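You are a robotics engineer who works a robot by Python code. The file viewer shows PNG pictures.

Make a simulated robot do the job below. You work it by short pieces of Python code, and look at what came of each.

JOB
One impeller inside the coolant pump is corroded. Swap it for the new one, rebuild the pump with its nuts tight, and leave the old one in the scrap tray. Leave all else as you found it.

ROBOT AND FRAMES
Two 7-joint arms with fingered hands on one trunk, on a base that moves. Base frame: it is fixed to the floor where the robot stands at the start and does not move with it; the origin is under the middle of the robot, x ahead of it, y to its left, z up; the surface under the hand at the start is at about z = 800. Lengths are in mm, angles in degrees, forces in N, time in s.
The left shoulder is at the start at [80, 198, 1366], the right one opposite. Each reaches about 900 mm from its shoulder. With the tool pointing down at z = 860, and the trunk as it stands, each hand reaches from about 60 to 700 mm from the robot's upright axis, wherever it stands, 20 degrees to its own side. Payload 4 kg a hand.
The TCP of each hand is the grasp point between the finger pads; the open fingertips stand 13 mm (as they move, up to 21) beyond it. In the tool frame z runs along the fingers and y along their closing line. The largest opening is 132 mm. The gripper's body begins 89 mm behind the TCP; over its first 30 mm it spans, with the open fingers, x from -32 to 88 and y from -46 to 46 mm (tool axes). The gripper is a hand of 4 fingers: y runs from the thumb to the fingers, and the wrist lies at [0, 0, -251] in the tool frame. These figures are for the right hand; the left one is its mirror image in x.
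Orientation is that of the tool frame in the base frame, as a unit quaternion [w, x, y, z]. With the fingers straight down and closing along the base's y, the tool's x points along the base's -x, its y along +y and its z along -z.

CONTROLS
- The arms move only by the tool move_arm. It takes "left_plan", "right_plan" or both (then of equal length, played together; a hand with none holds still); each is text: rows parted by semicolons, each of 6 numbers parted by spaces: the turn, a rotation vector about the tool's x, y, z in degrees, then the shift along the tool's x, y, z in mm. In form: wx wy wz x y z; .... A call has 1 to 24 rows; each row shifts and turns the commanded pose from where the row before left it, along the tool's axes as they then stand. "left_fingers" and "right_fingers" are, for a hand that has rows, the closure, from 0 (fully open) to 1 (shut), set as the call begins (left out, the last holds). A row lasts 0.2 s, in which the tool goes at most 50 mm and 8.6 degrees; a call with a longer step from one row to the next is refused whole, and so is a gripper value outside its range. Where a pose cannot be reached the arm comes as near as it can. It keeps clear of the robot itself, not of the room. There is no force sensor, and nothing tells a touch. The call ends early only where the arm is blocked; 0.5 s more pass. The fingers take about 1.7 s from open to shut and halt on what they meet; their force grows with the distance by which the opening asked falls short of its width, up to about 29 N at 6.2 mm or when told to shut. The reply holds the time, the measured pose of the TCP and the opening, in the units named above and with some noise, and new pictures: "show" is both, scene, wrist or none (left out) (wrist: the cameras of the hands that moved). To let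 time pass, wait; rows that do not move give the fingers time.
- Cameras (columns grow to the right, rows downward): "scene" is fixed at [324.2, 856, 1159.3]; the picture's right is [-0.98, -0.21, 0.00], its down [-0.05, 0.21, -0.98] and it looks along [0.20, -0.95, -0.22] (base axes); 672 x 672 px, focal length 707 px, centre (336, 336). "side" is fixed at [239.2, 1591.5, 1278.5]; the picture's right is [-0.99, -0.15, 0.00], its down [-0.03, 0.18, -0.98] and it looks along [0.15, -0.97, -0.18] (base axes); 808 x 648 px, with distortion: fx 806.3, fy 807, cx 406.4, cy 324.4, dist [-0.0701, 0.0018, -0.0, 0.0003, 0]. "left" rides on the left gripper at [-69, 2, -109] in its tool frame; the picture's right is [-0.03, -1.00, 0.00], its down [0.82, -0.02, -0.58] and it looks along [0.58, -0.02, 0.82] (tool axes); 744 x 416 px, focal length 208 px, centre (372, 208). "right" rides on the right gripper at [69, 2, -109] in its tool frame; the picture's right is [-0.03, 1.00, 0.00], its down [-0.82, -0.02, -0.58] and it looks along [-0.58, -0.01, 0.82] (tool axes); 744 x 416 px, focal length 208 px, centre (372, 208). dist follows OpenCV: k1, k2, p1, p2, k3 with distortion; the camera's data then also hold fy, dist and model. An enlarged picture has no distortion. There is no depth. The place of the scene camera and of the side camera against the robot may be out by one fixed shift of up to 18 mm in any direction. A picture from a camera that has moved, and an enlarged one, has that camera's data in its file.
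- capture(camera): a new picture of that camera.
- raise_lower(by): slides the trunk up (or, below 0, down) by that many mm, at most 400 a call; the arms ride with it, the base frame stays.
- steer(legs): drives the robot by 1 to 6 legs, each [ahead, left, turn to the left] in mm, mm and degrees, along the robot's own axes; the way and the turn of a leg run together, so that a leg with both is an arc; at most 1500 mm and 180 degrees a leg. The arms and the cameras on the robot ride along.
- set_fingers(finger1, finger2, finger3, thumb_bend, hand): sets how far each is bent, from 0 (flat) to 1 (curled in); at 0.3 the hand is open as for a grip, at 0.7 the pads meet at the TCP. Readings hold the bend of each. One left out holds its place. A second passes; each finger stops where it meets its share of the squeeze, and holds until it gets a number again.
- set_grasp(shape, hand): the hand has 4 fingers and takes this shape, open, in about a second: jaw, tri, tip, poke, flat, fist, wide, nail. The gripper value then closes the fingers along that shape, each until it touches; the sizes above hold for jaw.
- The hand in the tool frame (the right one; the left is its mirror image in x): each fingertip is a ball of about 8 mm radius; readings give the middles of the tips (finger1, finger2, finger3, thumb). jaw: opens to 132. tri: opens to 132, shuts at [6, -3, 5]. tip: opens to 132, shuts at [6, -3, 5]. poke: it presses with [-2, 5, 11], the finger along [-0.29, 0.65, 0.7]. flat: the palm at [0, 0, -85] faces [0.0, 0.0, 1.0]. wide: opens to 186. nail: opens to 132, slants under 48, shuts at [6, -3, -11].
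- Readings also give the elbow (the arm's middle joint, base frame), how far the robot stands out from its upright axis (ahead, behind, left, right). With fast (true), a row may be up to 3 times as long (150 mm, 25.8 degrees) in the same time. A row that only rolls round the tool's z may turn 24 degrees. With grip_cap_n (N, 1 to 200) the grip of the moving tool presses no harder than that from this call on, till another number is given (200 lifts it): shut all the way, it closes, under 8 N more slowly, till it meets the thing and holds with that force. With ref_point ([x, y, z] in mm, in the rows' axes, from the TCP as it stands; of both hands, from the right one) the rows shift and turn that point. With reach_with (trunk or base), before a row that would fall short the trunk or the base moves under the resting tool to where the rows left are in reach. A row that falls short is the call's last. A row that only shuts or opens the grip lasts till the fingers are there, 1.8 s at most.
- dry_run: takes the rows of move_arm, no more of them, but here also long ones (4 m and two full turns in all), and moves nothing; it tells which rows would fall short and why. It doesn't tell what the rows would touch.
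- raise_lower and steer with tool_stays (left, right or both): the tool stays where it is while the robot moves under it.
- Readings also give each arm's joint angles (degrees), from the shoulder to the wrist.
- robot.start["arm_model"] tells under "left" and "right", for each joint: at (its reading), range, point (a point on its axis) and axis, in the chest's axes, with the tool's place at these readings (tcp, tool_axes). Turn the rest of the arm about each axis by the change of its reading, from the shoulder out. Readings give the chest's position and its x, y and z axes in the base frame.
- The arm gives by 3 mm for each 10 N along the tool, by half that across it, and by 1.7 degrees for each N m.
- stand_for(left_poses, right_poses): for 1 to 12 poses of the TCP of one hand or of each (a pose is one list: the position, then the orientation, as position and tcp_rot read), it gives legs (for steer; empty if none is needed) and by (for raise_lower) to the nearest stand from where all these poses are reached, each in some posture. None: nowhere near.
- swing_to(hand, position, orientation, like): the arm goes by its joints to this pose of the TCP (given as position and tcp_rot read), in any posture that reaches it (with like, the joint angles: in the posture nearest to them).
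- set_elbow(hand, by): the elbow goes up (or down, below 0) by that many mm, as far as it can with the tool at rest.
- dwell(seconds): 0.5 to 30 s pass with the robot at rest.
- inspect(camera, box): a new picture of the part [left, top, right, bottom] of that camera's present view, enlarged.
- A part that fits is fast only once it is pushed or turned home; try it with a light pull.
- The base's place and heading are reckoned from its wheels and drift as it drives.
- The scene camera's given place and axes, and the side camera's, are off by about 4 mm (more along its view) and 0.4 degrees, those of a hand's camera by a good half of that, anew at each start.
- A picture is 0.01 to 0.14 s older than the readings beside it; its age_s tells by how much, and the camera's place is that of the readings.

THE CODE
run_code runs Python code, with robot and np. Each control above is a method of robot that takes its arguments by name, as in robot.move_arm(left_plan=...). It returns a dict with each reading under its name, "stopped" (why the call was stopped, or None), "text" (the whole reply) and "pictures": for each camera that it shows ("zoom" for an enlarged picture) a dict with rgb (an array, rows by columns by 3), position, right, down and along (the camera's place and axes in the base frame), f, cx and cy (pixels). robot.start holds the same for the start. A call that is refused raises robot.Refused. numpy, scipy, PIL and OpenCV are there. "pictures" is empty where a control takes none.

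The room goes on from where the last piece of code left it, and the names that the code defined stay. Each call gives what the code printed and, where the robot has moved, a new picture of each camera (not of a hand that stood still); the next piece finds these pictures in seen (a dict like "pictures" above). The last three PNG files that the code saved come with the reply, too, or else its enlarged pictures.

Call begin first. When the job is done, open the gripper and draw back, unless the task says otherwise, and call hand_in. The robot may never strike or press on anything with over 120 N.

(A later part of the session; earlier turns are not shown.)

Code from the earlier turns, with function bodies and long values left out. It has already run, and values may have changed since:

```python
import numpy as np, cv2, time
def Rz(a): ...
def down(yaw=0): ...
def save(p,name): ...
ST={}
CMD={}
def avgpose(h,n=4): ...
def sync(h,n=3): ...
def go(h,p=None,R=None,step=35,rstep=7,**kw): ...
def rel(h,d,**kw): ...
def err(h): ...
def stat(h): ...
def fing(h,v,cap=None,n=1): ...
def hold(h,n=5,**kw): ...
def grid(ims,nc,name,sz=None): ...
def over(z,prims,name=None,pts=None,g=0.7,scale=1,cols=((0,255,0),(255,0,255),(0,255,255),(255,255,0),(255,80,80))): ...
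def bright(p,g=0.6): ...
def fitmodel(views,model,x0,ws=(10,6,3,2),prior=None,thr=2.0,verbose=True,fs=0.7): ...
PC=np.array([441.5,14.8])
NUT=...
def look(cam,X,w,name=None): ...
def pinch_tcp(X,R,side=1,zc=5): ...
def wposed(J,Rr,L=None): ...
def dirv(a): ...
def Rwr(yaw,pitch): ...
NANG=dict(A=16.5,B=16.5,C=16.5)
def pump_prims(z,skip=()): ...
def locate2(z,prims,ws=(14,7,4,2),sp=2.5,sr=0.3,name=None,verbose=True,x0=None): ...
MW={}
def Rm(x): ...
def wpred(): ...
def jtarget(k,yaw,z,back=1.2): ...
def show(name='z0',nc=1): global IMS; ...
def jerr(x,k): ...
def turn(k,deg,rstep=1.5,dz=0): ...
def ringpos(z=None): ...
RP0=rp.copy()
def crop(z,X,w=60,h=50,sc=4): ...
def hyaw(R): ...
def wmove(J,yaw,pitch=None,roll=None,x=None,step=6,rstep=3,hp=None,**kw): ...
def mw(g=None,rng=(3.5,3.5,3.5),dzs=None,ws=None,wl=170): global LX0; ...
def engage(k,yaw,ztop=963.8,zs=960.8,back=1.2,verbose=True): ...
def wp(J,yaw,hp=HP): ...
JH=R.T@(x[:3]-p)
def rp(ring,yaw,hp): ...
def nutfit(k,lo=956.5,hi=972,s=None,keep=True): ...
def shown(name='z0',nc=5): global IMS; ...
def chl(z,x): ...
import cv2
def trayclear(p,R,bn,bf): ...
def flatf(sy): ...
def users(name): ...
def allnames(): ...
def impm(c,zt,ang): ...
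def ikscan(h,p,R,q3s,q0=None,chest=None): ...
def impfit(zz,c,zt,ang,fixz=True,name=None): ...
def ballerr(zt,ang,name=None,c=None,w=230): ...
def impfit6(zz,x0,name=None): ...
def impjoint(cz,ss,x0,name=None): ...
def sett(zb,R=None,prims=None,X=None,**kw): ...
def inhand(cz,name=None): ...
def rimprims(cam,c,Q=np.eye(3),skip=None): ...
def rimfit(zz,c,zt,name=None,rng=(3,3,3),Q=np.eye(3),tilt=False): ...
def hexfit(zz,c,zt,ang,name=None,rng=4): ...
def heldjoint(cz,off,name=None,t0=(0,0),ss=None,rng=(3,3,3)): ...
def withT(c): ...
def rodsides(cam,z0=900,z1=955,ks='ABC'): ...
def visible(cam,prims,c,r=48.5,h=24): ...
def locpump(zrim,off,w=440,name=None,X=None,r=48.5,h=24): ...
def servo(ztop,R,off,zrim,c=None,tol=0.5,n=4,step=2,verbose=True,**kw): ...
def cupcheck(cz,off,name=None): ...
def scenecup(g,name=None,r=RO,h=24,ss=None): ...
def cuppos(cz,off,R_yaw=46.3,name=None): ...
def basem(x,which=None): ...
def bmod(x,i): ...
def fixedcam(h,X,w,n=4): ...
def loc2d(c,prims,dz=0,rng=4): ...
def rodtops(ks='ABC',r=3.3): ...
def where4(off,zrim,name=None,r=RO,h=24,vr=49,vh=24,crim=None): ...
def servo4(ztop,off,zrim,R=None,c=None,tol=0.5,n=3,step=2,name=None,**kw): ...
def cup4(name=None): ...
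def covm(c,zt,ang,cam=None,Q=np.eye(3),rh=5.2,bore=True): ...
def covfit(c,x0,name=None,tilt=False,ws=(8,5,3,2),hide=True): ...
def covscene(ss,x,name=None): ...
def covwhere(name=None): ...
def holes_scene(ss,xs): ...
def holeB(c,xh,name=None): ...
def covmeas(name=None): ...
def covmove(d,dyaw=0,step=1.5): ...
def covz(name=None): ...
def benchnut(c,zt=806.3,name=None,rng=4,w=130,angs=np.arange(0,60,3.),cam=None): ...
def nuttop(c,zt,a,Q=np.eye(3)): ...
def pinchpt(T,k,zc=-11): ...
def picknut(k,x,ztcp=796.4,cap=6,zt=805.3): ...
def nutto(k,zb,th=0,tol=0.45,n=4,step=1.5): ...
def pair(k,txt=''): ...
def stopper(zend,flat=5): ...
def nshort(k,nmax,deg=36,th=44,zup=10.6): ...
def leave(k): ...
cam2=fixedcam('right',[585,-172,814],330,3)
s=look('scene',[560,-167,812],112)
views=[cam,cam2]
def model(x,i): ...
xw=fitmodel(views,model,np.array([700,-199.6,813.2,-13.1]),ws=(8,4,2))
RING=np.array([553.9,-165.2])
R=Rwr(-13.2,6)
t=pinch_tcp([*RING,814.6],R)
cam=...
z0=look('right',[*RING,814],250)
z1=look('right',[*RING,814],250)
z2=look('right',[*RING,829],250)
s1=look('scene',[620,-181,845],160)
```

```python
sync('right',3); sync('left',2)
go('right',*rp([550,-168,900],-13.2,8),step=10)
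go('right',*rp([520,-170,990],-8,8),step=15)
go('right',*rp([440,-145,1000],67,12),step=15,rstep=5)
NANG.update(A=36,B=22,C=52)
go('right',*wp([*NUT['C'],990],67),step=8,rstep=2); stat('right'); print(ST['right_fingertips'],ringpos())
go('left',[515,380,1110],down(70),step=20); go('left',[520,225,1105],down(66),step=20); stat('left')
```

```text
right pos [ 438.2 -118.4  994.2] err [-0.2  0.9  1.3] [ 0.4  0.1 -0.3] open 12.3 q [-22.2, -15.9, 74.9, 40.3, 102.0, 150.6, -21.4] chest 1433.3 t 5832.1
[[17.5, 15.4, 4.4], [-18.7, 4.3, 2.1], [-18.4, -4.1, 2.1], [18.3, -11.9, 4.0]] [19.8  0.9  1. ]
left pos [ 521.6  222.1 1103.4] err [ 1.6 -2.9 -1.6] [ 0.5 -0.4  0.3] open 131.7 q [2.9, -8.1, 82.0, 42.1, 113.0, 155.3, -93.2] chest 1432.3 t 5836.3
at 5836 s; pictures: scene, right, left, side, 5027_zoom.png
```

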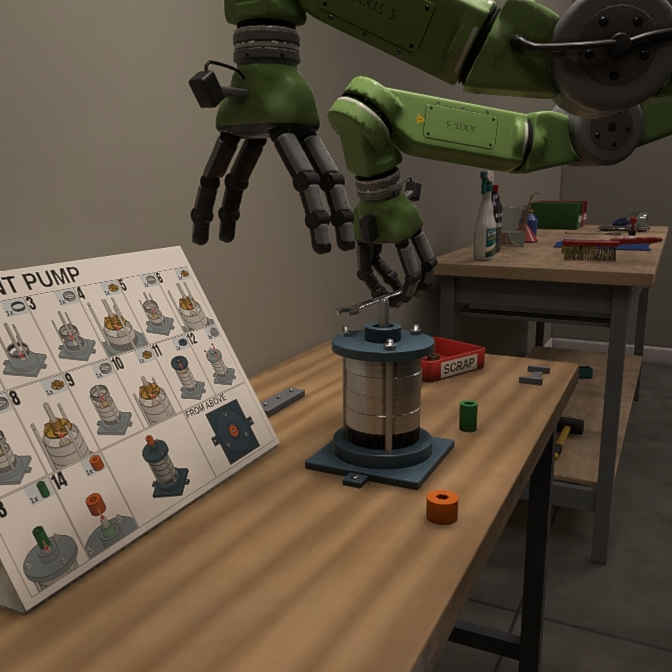

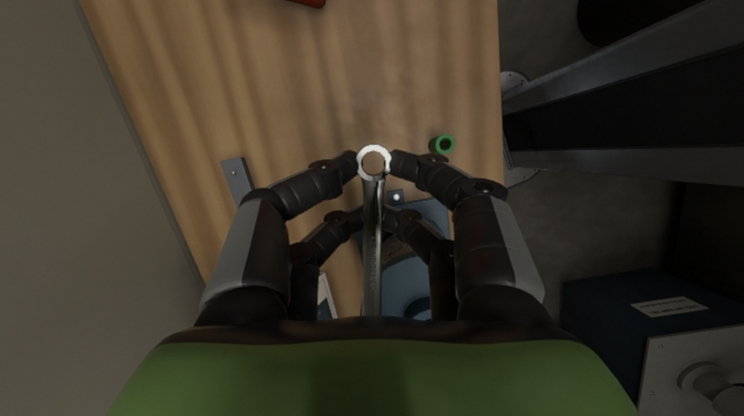

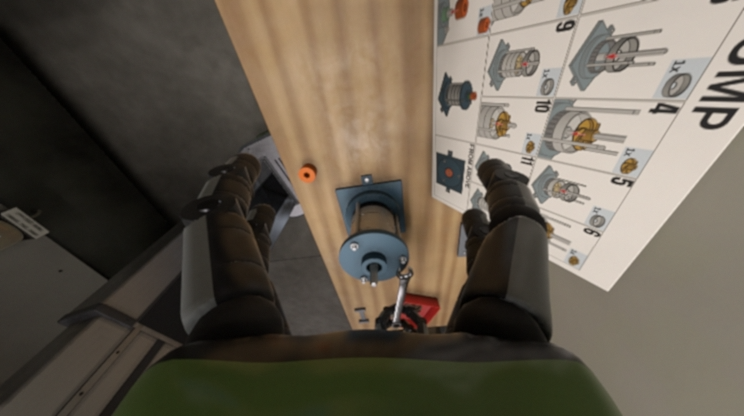

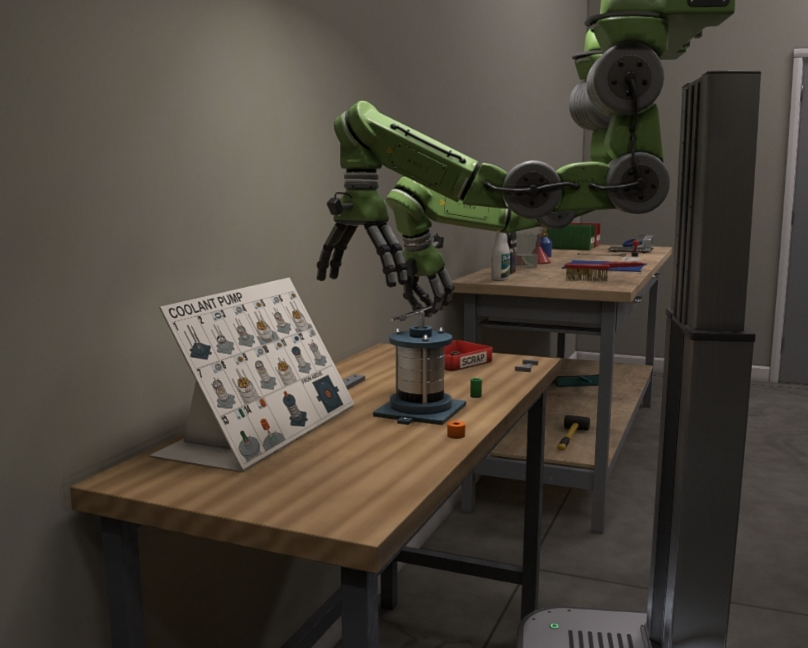

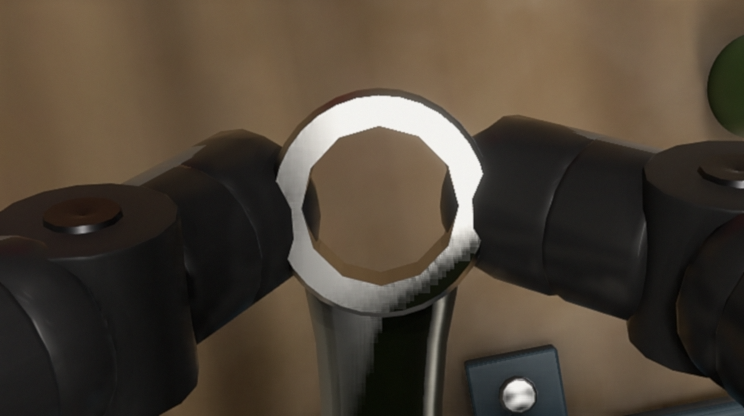

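```python
zl=look('left',(np.array([*NUT['C'],990])+[*PC,965])/2,170)
cl,LX0=locate2(zl,pump_prims(zl),name='a'); print(LX0)
IMS=[]
x=mw(np.r_[NUT['C'],990,67,0,0],rng=(7,7,7)); print(x,MW['score']); p,R=MW['T']; print(R.T@(x[:3]-p),JH)
show('b')
```

```text
fit n 124 of 212 med 0.26 inl 0.82
[-0.9  0.8 -0.3 -0.1 -0.2  0.2]
[490.1  -0.  988.3  66.5   2.8  -0.3] 1.48
[-123.6   -0.4  -42.1] [-124.9   -1.6  -45.6]
at 5836 s; pictures: a.png, b.png
```

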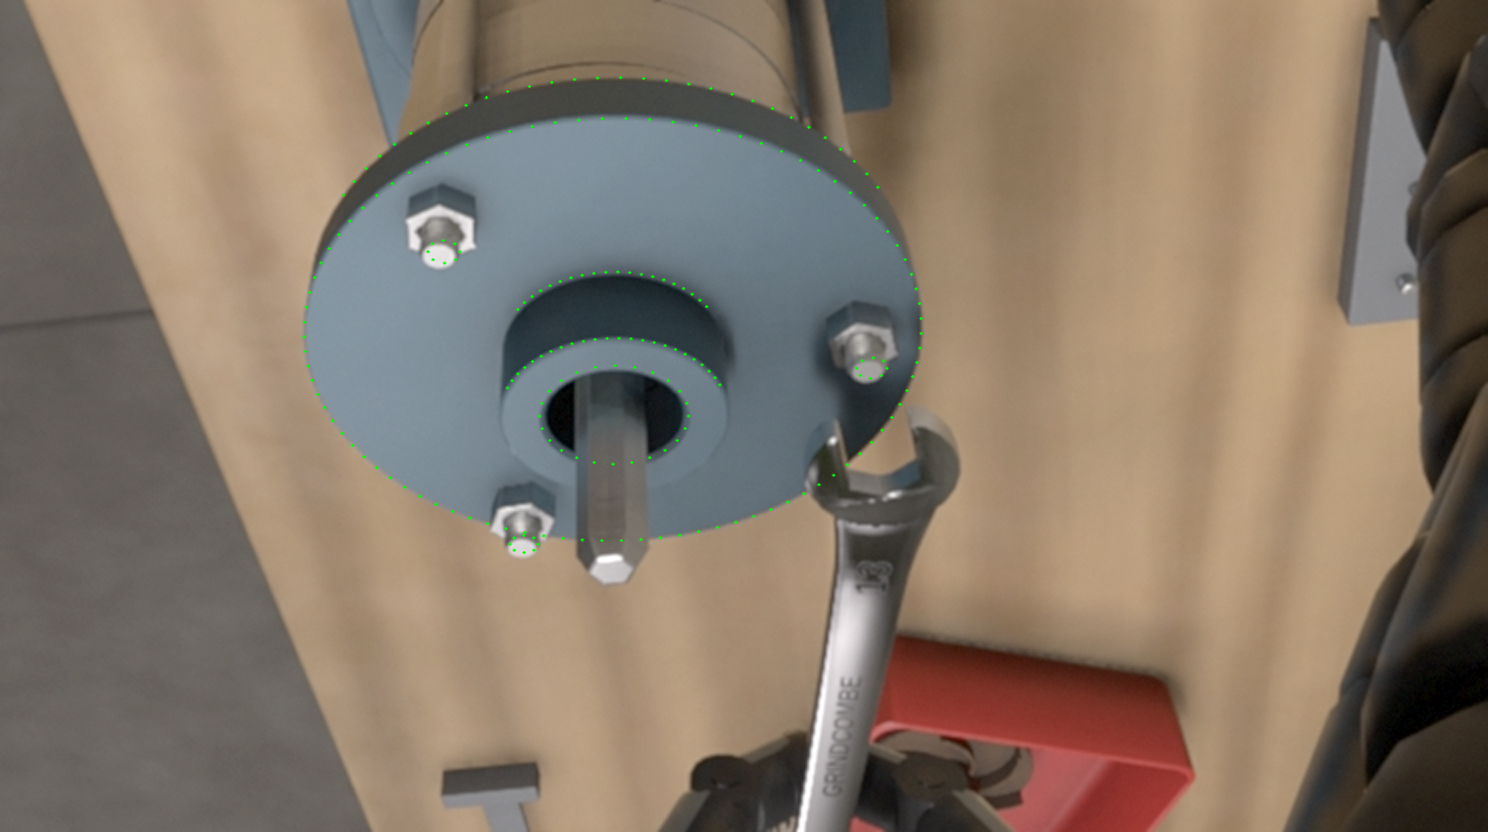

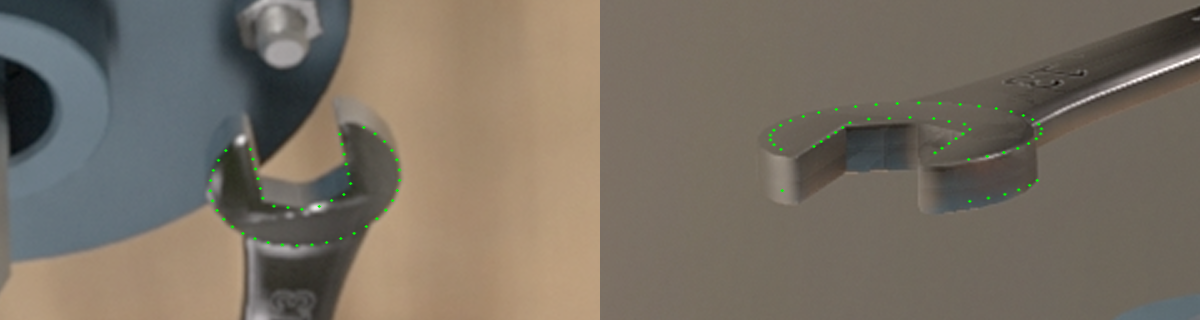

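```python
RINGT=np.array([18.4,0.2,3.2]); HP=17.8; JH=np.array([-123.6,-0.4,-42.1])
wmove(np.r_[jtarget('C',67,978)],67,step=4,rstep=1.5)
IMS=[]
x=mw(rng=(5,5,5)); print(x,MW['score'],jerr(x,'C')); p,R=MW['T']; print(R.T@(x[:3]-p))
show('b'); print(nutfit('C',956,959)); IMS=[]
s=look('scene',x[:3],112); cv2.imwrite('a.png',crop(s,x[:3]-[0,0,6],110,80,6)[:,:,::-1])
```

```text
[493.3   1.6 977.6  66.5  -0.3  -0.6] 1.44 [ -0.7  -1.6 977.6]
[-123.6   -1.3  -42.5]
(np.float64(957.0), np.float64(54.0), 0.88)
at 5838 s; pictures: scene, right, side, b.png, a.png
```

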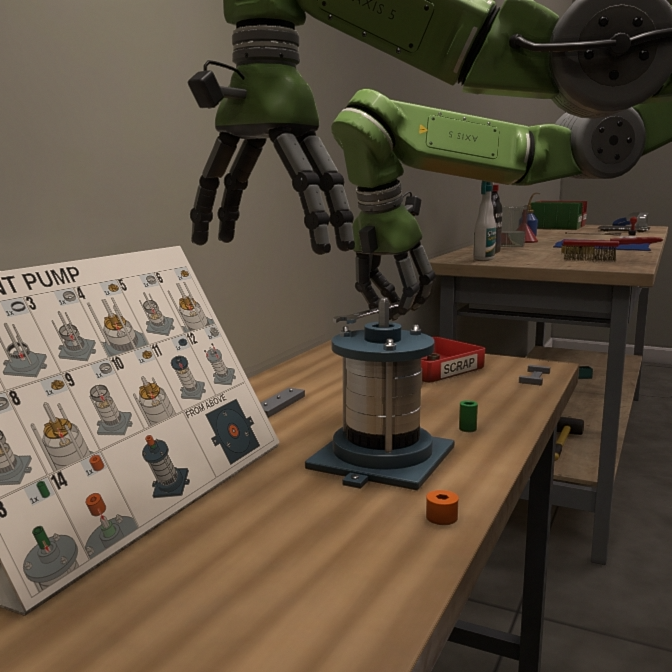

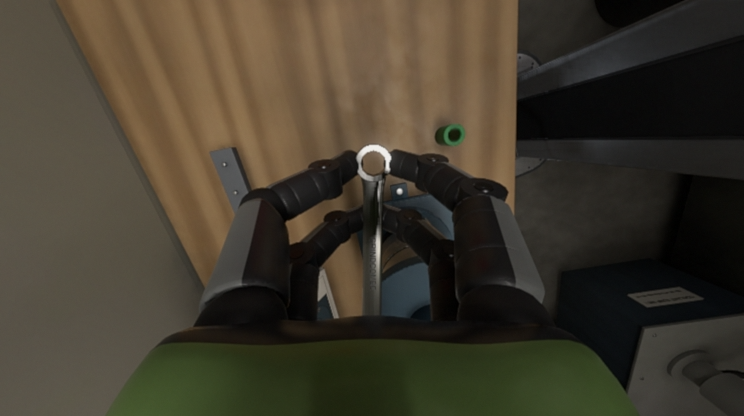

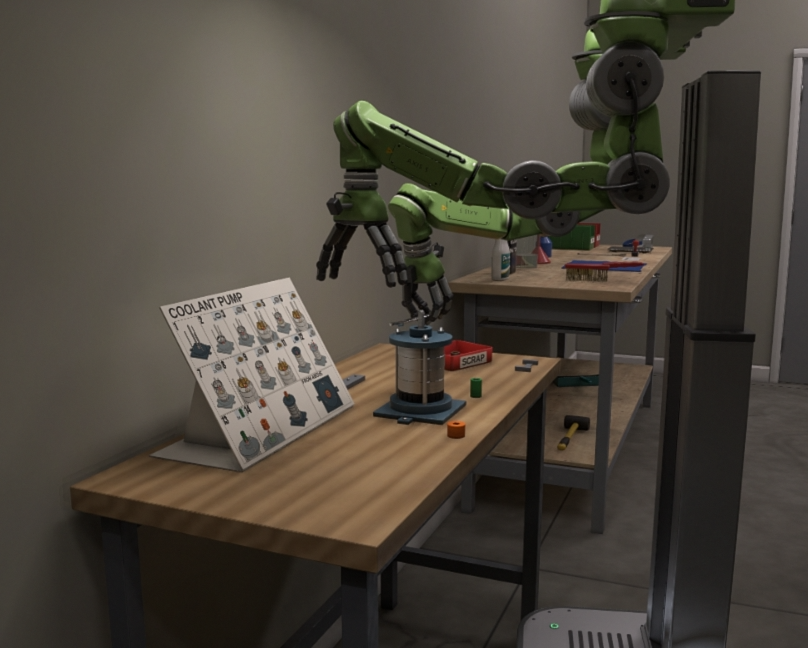

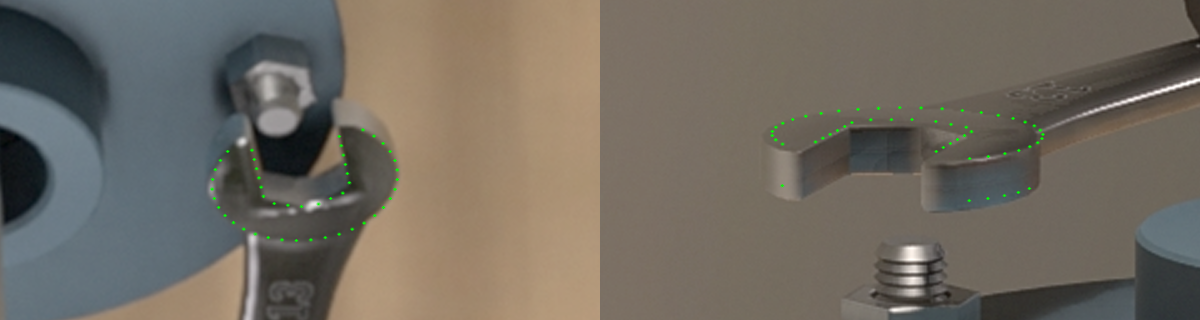

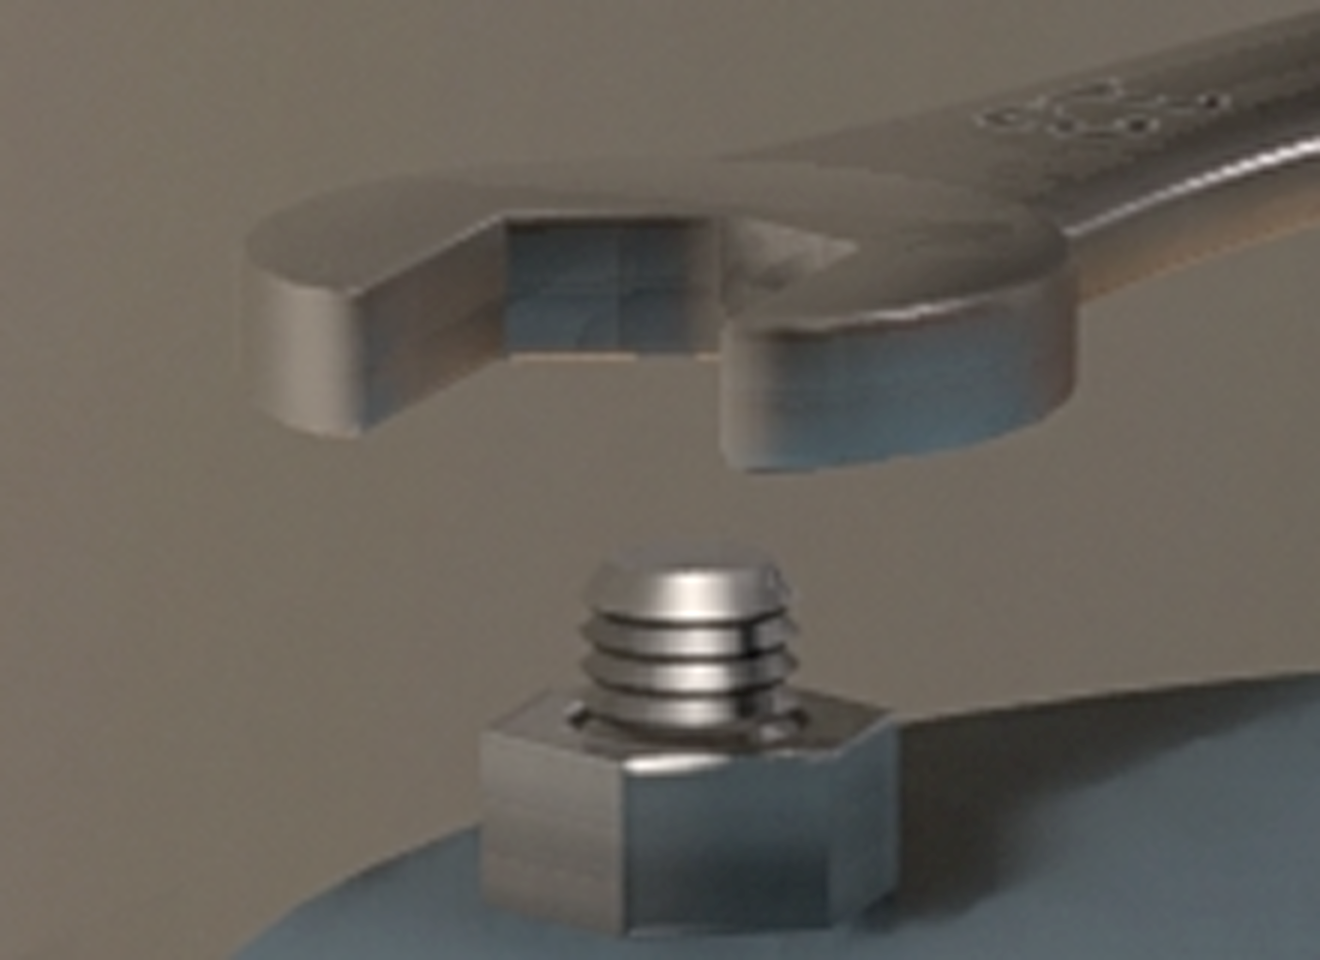

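```python
IMS=[]
ok,x=engage('C',68); print(ok,x); show('a'); stat('right'); print(ST['right_fingertips'])
```

```text
0 [ -1.6  -0.2 967.1] free z 967.1 yaw 68.7 1.45
  1 [ -2.8  -0.9 965.6] free z 963.4 yaw 67.4 1.32
  2 [  0.1   0.8 967.2] free z 967.2 yaw 68.1 1.4
  3 [ -1.4  -0.  967.2] free z 967.2 yaw 68.0 1.37
  4 [ -1.6  -0.6 965.9] free z 963.4 yaw 68.3 1.43
  5 [ -1.5  -0.2 967.6] free z 967.6 yaw 67.7 1.33
  6 [ -1.    0.8 963.7] free z 963.4 yaw 68.4 1.48
  in [ -1.7   0.5 963.2] [68.2 -0.4  0.2] 1.4
False [491.2   0.9 963.2  68.2  -0.4   0.2]
right pos [ 443.  -119.8  959.8] err [ 1.4 -0.2  2.6] [ 0.4  0.2 -0.1] open 11.5 q [-20.8, -15.0, 65.2, 48.2, 110.9, 142.0, -16.8] chest 1432.3 t 5846.7
[[17.5, 15.4, 4.4], [-18.2, 2.6, 2.9], [-18.4, -4.1, 2.1], [18.7, -13.7, 4.5]]
at 5847 s; pictures: scene, right, side, a.png
```

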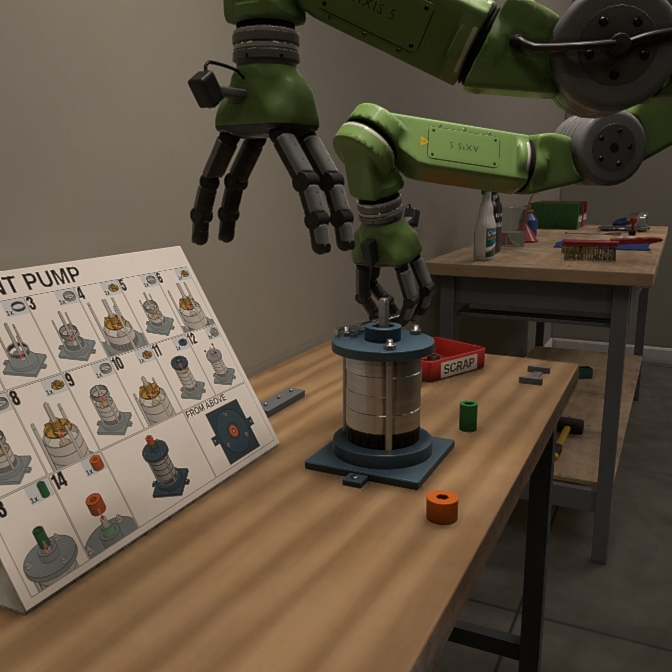

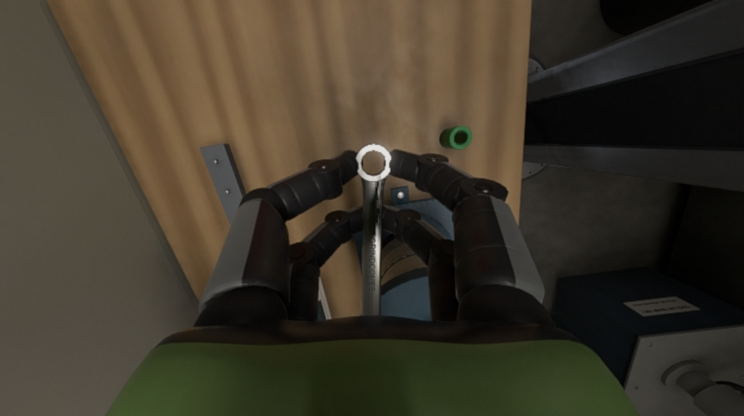

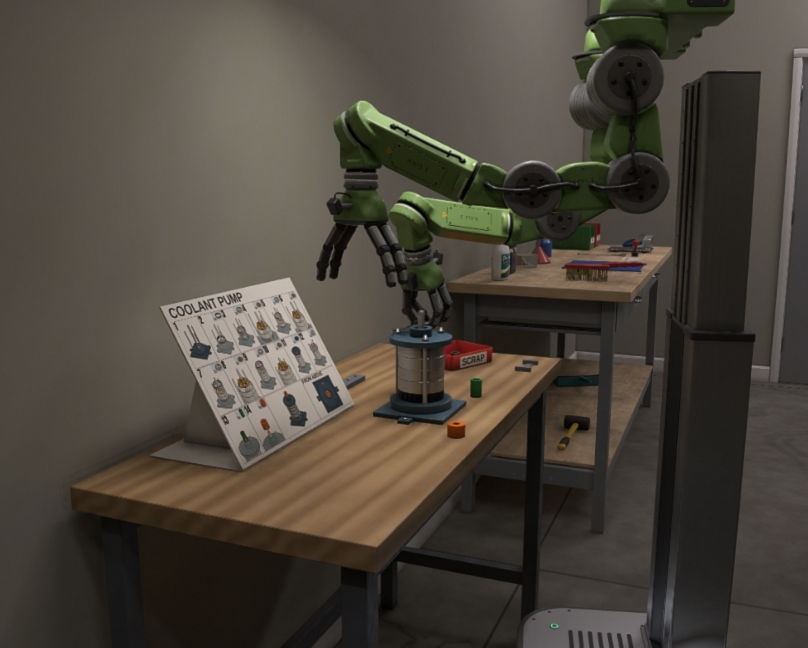

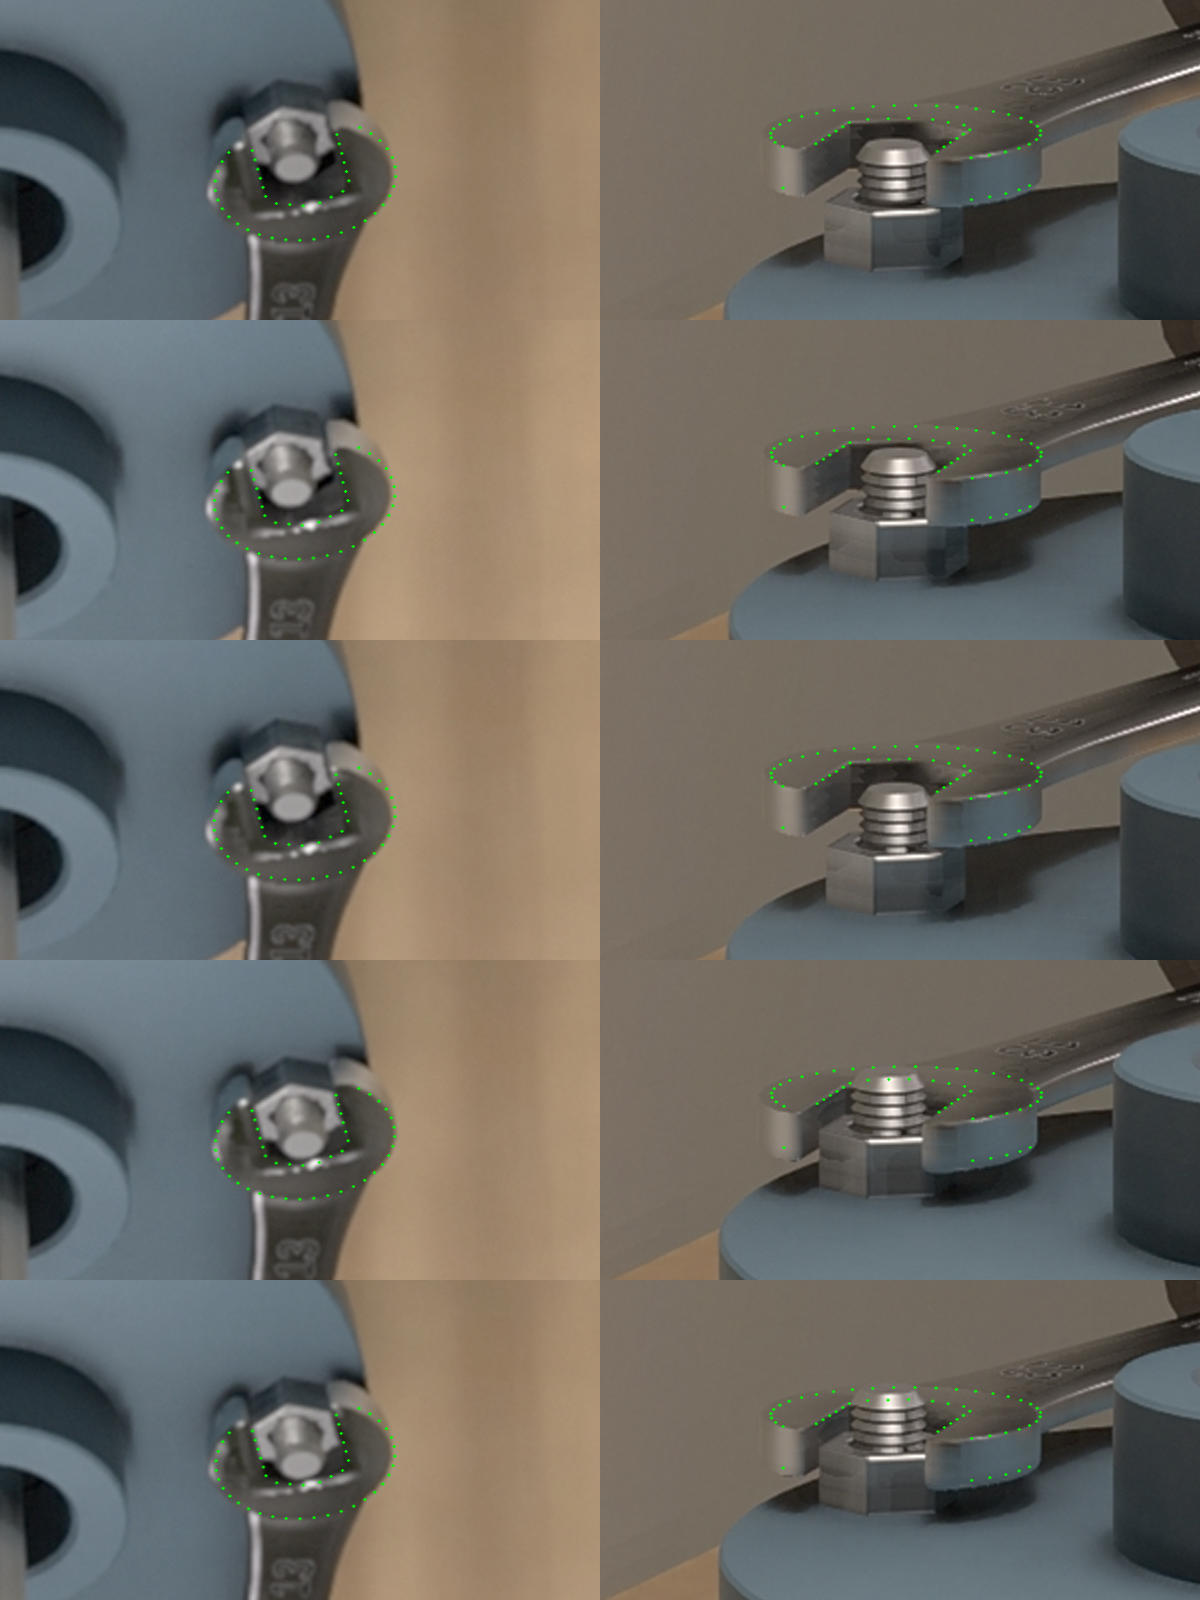

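```python
def seat(k,yaw,zs=960.6,n=4,back=0.8):
    for i in range(n):
        x=mw(np.r_[jtarget(k,yaw,962,back),yaw,0,0],rng=(2.5,2.5,3)); e=jerr(x,k); print('  seat',e,np.round(x[3:],1),MW['score'])
        if e[2]<zs+0.9 or i==n-1: break
        d=-0.7*e[1]*dirv(yaw+105)-0.5*(e[0]+back)*dirv(yaw+15)
        rel('right',np.r_[d,max(-1.5,zs-e[2])],step=0.7)
    return x
IMS=[]; x=seat('C',68); show('a'); stat('right'); print(ST['right_fingertips'])
```

```text
seat [ -1.3   0.4 963.2] [68.1 -0.1 -0.1] 1.42
  seat [ -2.7   0.8 961.9] [67.8 -1.2  0.5] 1.44
  seat [ -1.    0.7 961.5] [68.1 -1.7  0.5] 1.49
right pos [ 443.5 -120.   955.1] err [ 0.9 -1.5  0.7] [ 0.4  0.3 -0.3] open 11.7 q [-20.8, -14.3, 64.1, 48.2, 111.4, 141.4, -16.2] chest 1432.3 t 5848.7
[[17.5, 15.4, 4.4], [-18.2, 2.6, 2.9], [-18.4, -4.1, 2.1], [18.7, -13.5, 3.5]]
at 5849 s; pictures: scene, right, side, a.png
```

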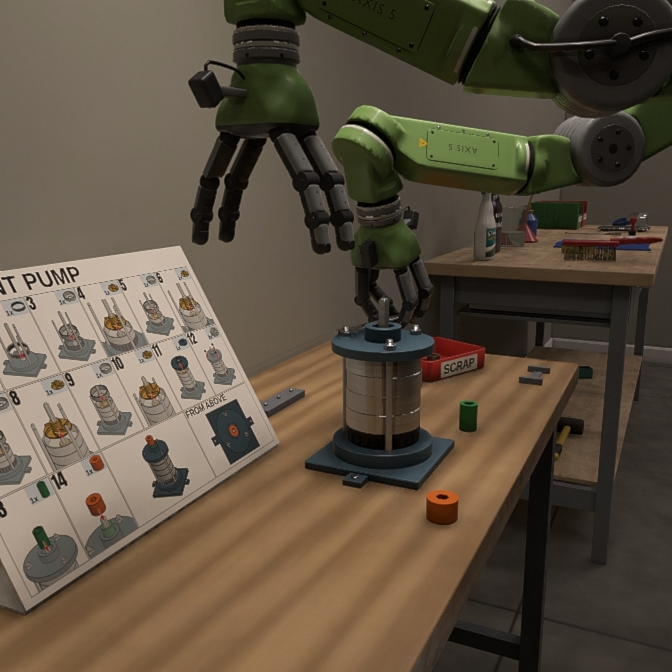

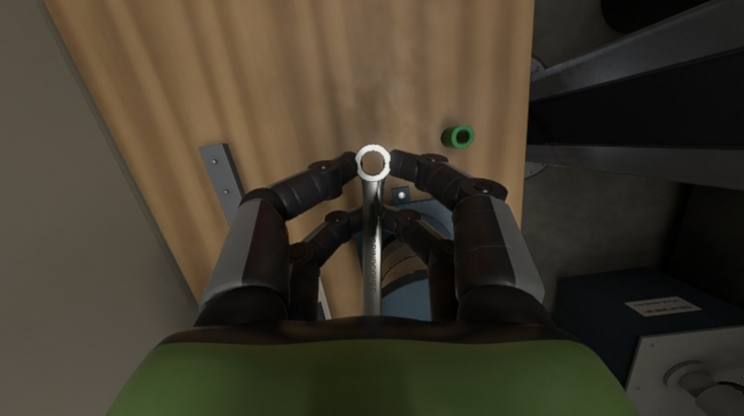

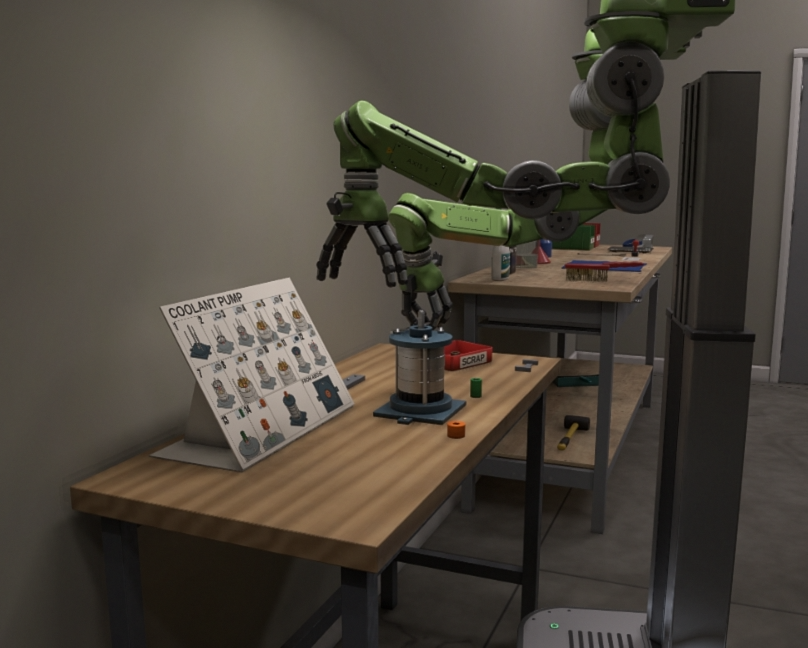

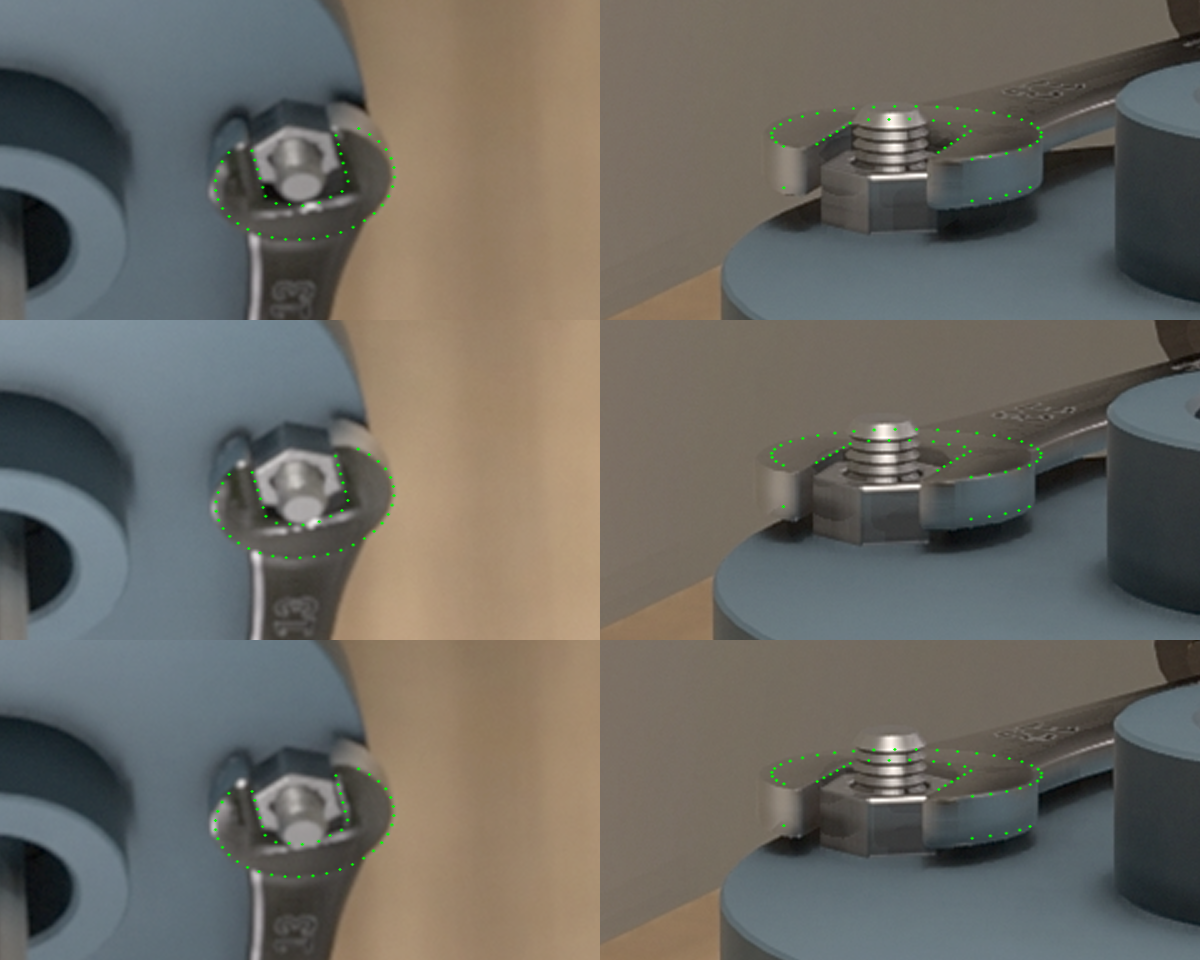

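```python
def wstep(k,deg,dz=0):
    y0=hyaw(CMD['right'][1]); g=wpred(); turn(k,deg,rstep=1.5,dz=dz)
    g=np.r_[jtarget(k,g[3]+deg,961,0.8),g[3]+deg,0,0]
    x=mw(g,rng=(3,3,2.5)); p,R=avgpose('right',2) if False else MW['T']; e,er=err('right')
    n=dirv(x[3]+90)
    print('cmd yaw %.1f wrench %.1f jaw'%(hyaw(CMD['right'][1]),x[3]),jerr(x,k),'pitch %.1f'%x[4],'| arm lag n %.1f'%(e[:2]@n),'rot',np.round(er,1),'| Jh',np.round(R.T@(x[:3]-p),1),'tips y',[t[1] for t in ST['right_fingertips']],MW['score'])
    return x
IMS=[]; rel('right',[0,0,1.5],step=1)
for i in range(3): x=wstep('C',-10)
show('a'); print(ringpos())
```

```text
cmd yaw 59.0 wrench 58.1 jaw [ -4.7   0.7 958.7] pitch -0.2 | arm lag n -1.3 rot [ 0.2  0.2 -0. ] | Jh [-119.    -2.2  -41.1] tips y [13.7, 2.6, -4.1, -13.5] 1.46
cmd yaw 49.0 wrench 48.0 jaw [ -2.1   0.5 961. ] pitch -0.8 | arm lag n 0.1 rot [ 0.6  0.4 -0. ] | Jh [-120.8   -2.5  -43.5] tips y [13.7, 2.6, -4.1, -13.5] 1.5
cmd yaw 39.0 wrench 37.7 jaw [ -2.5   0.4 961. ] pitch -1.0 | arm lag n 0.5 rot [ 0.2  0.2 -0.1] | Jh [-121.    -2.7  -44.3] tips y [13.7, 2.6, -4.1, -13.5] 1.55
[20.6  0.6  0.8]
at 5855 s; pictures: scene, right, side, a.png
```

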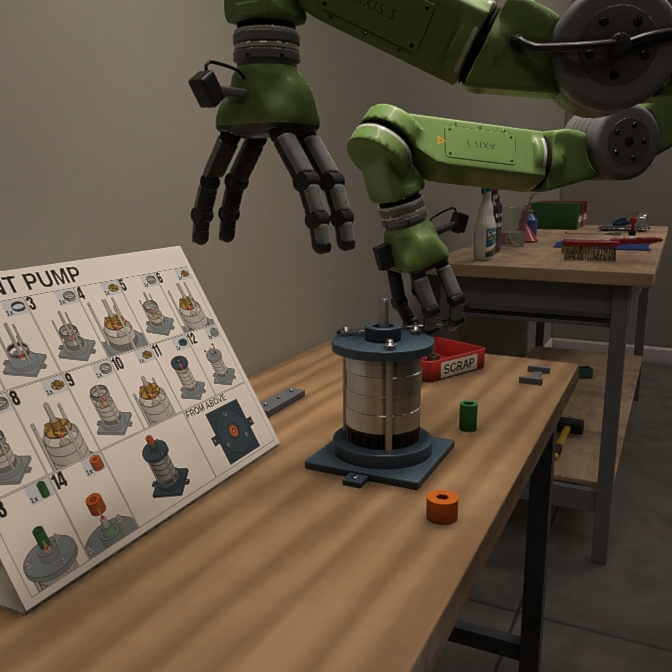

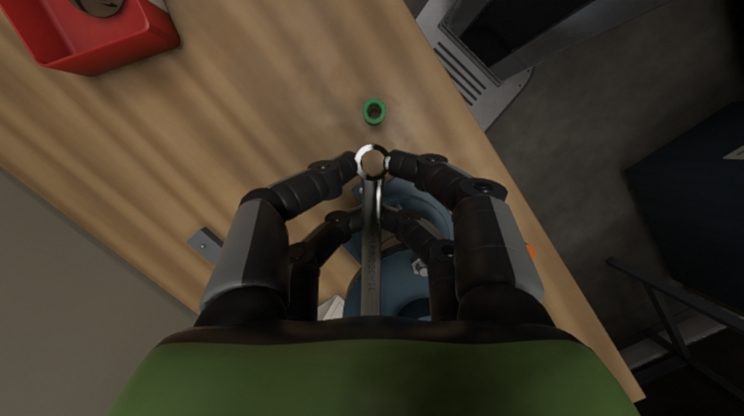

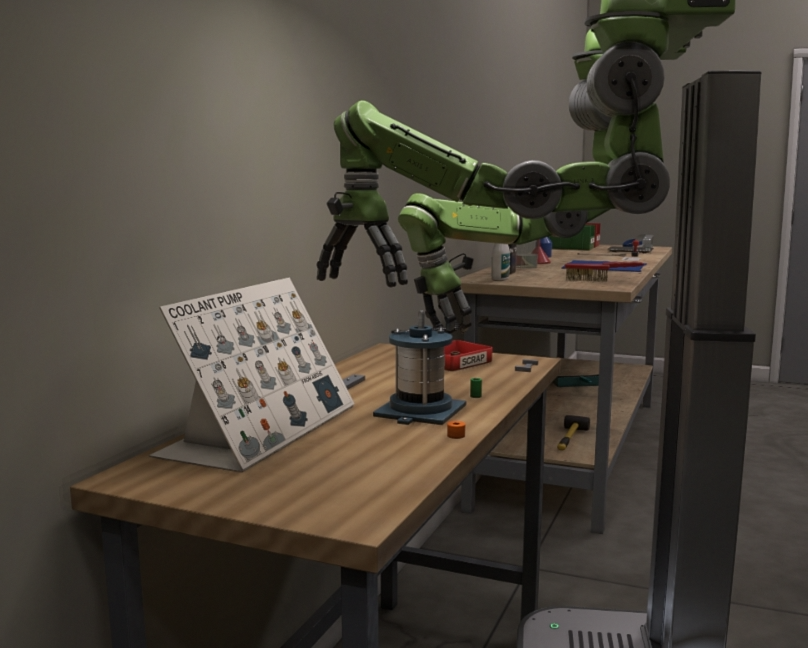

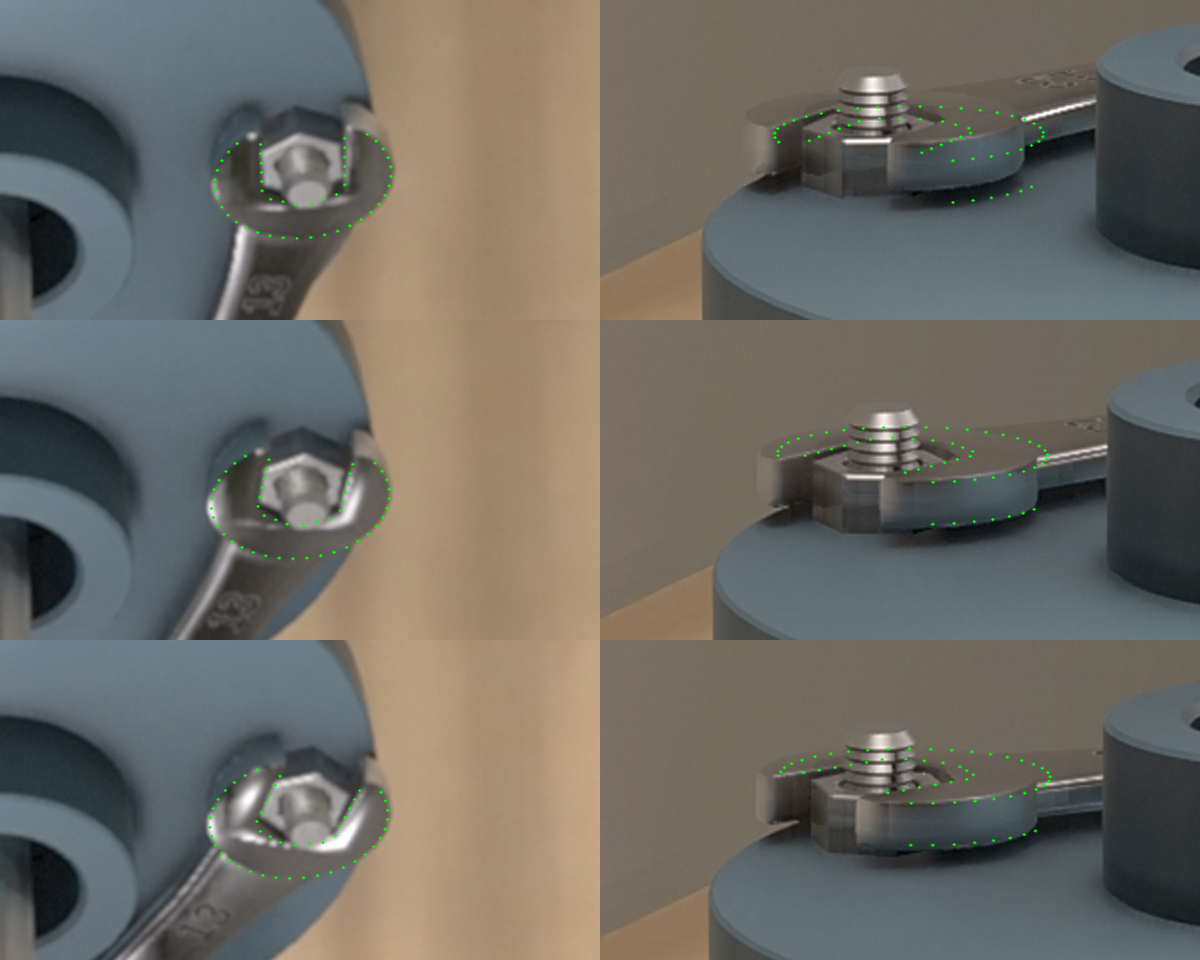

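```python
def lift_off(k,back=2.0):
    turn(k,back,rstep=1); rel('right',[0,0,6],step=1.2); rel('right',[0,0,12],step=3)
    x=mw(np.r_[jtarget(k,wpred()[3],978,1),wpred()[3],0,0],rng=(5,5,5)); p,R=MW['T']
    print('free',jerr(x,k),np.round(x[3:],1),'Jh',np.round(R.T@(x[:3]-p),1),MW['score'],'ring',ringpos()); return x
IMS=[]; x=wstep('C',-6); x=lift_off('C'); show('a')
print(nutfit('C',956,959)); shown('b')
```

```text
cmd yaw 33.0 wrench 32.0 jaw [ -2.3   0.3 961. ] pitch -1.0 | arm lag n -0.5 rot [ 0.4  0.3 -0.2] | Jh [-120.8   -2.   -44.6] tips y [13.7, 2.6, -4.1, -13.5] 1.54
free [ -7.3   1.1 972.8] [33.6  1.2 -0.2] Jh [-117.2   -2.9  -39. ] 0.58 ring [20.   1.1  0.2]
(np.float64(956.5), np.float64(20.0), 0.75)
at 5859 s; pictures: scene, right, side, a.png, b.png
```

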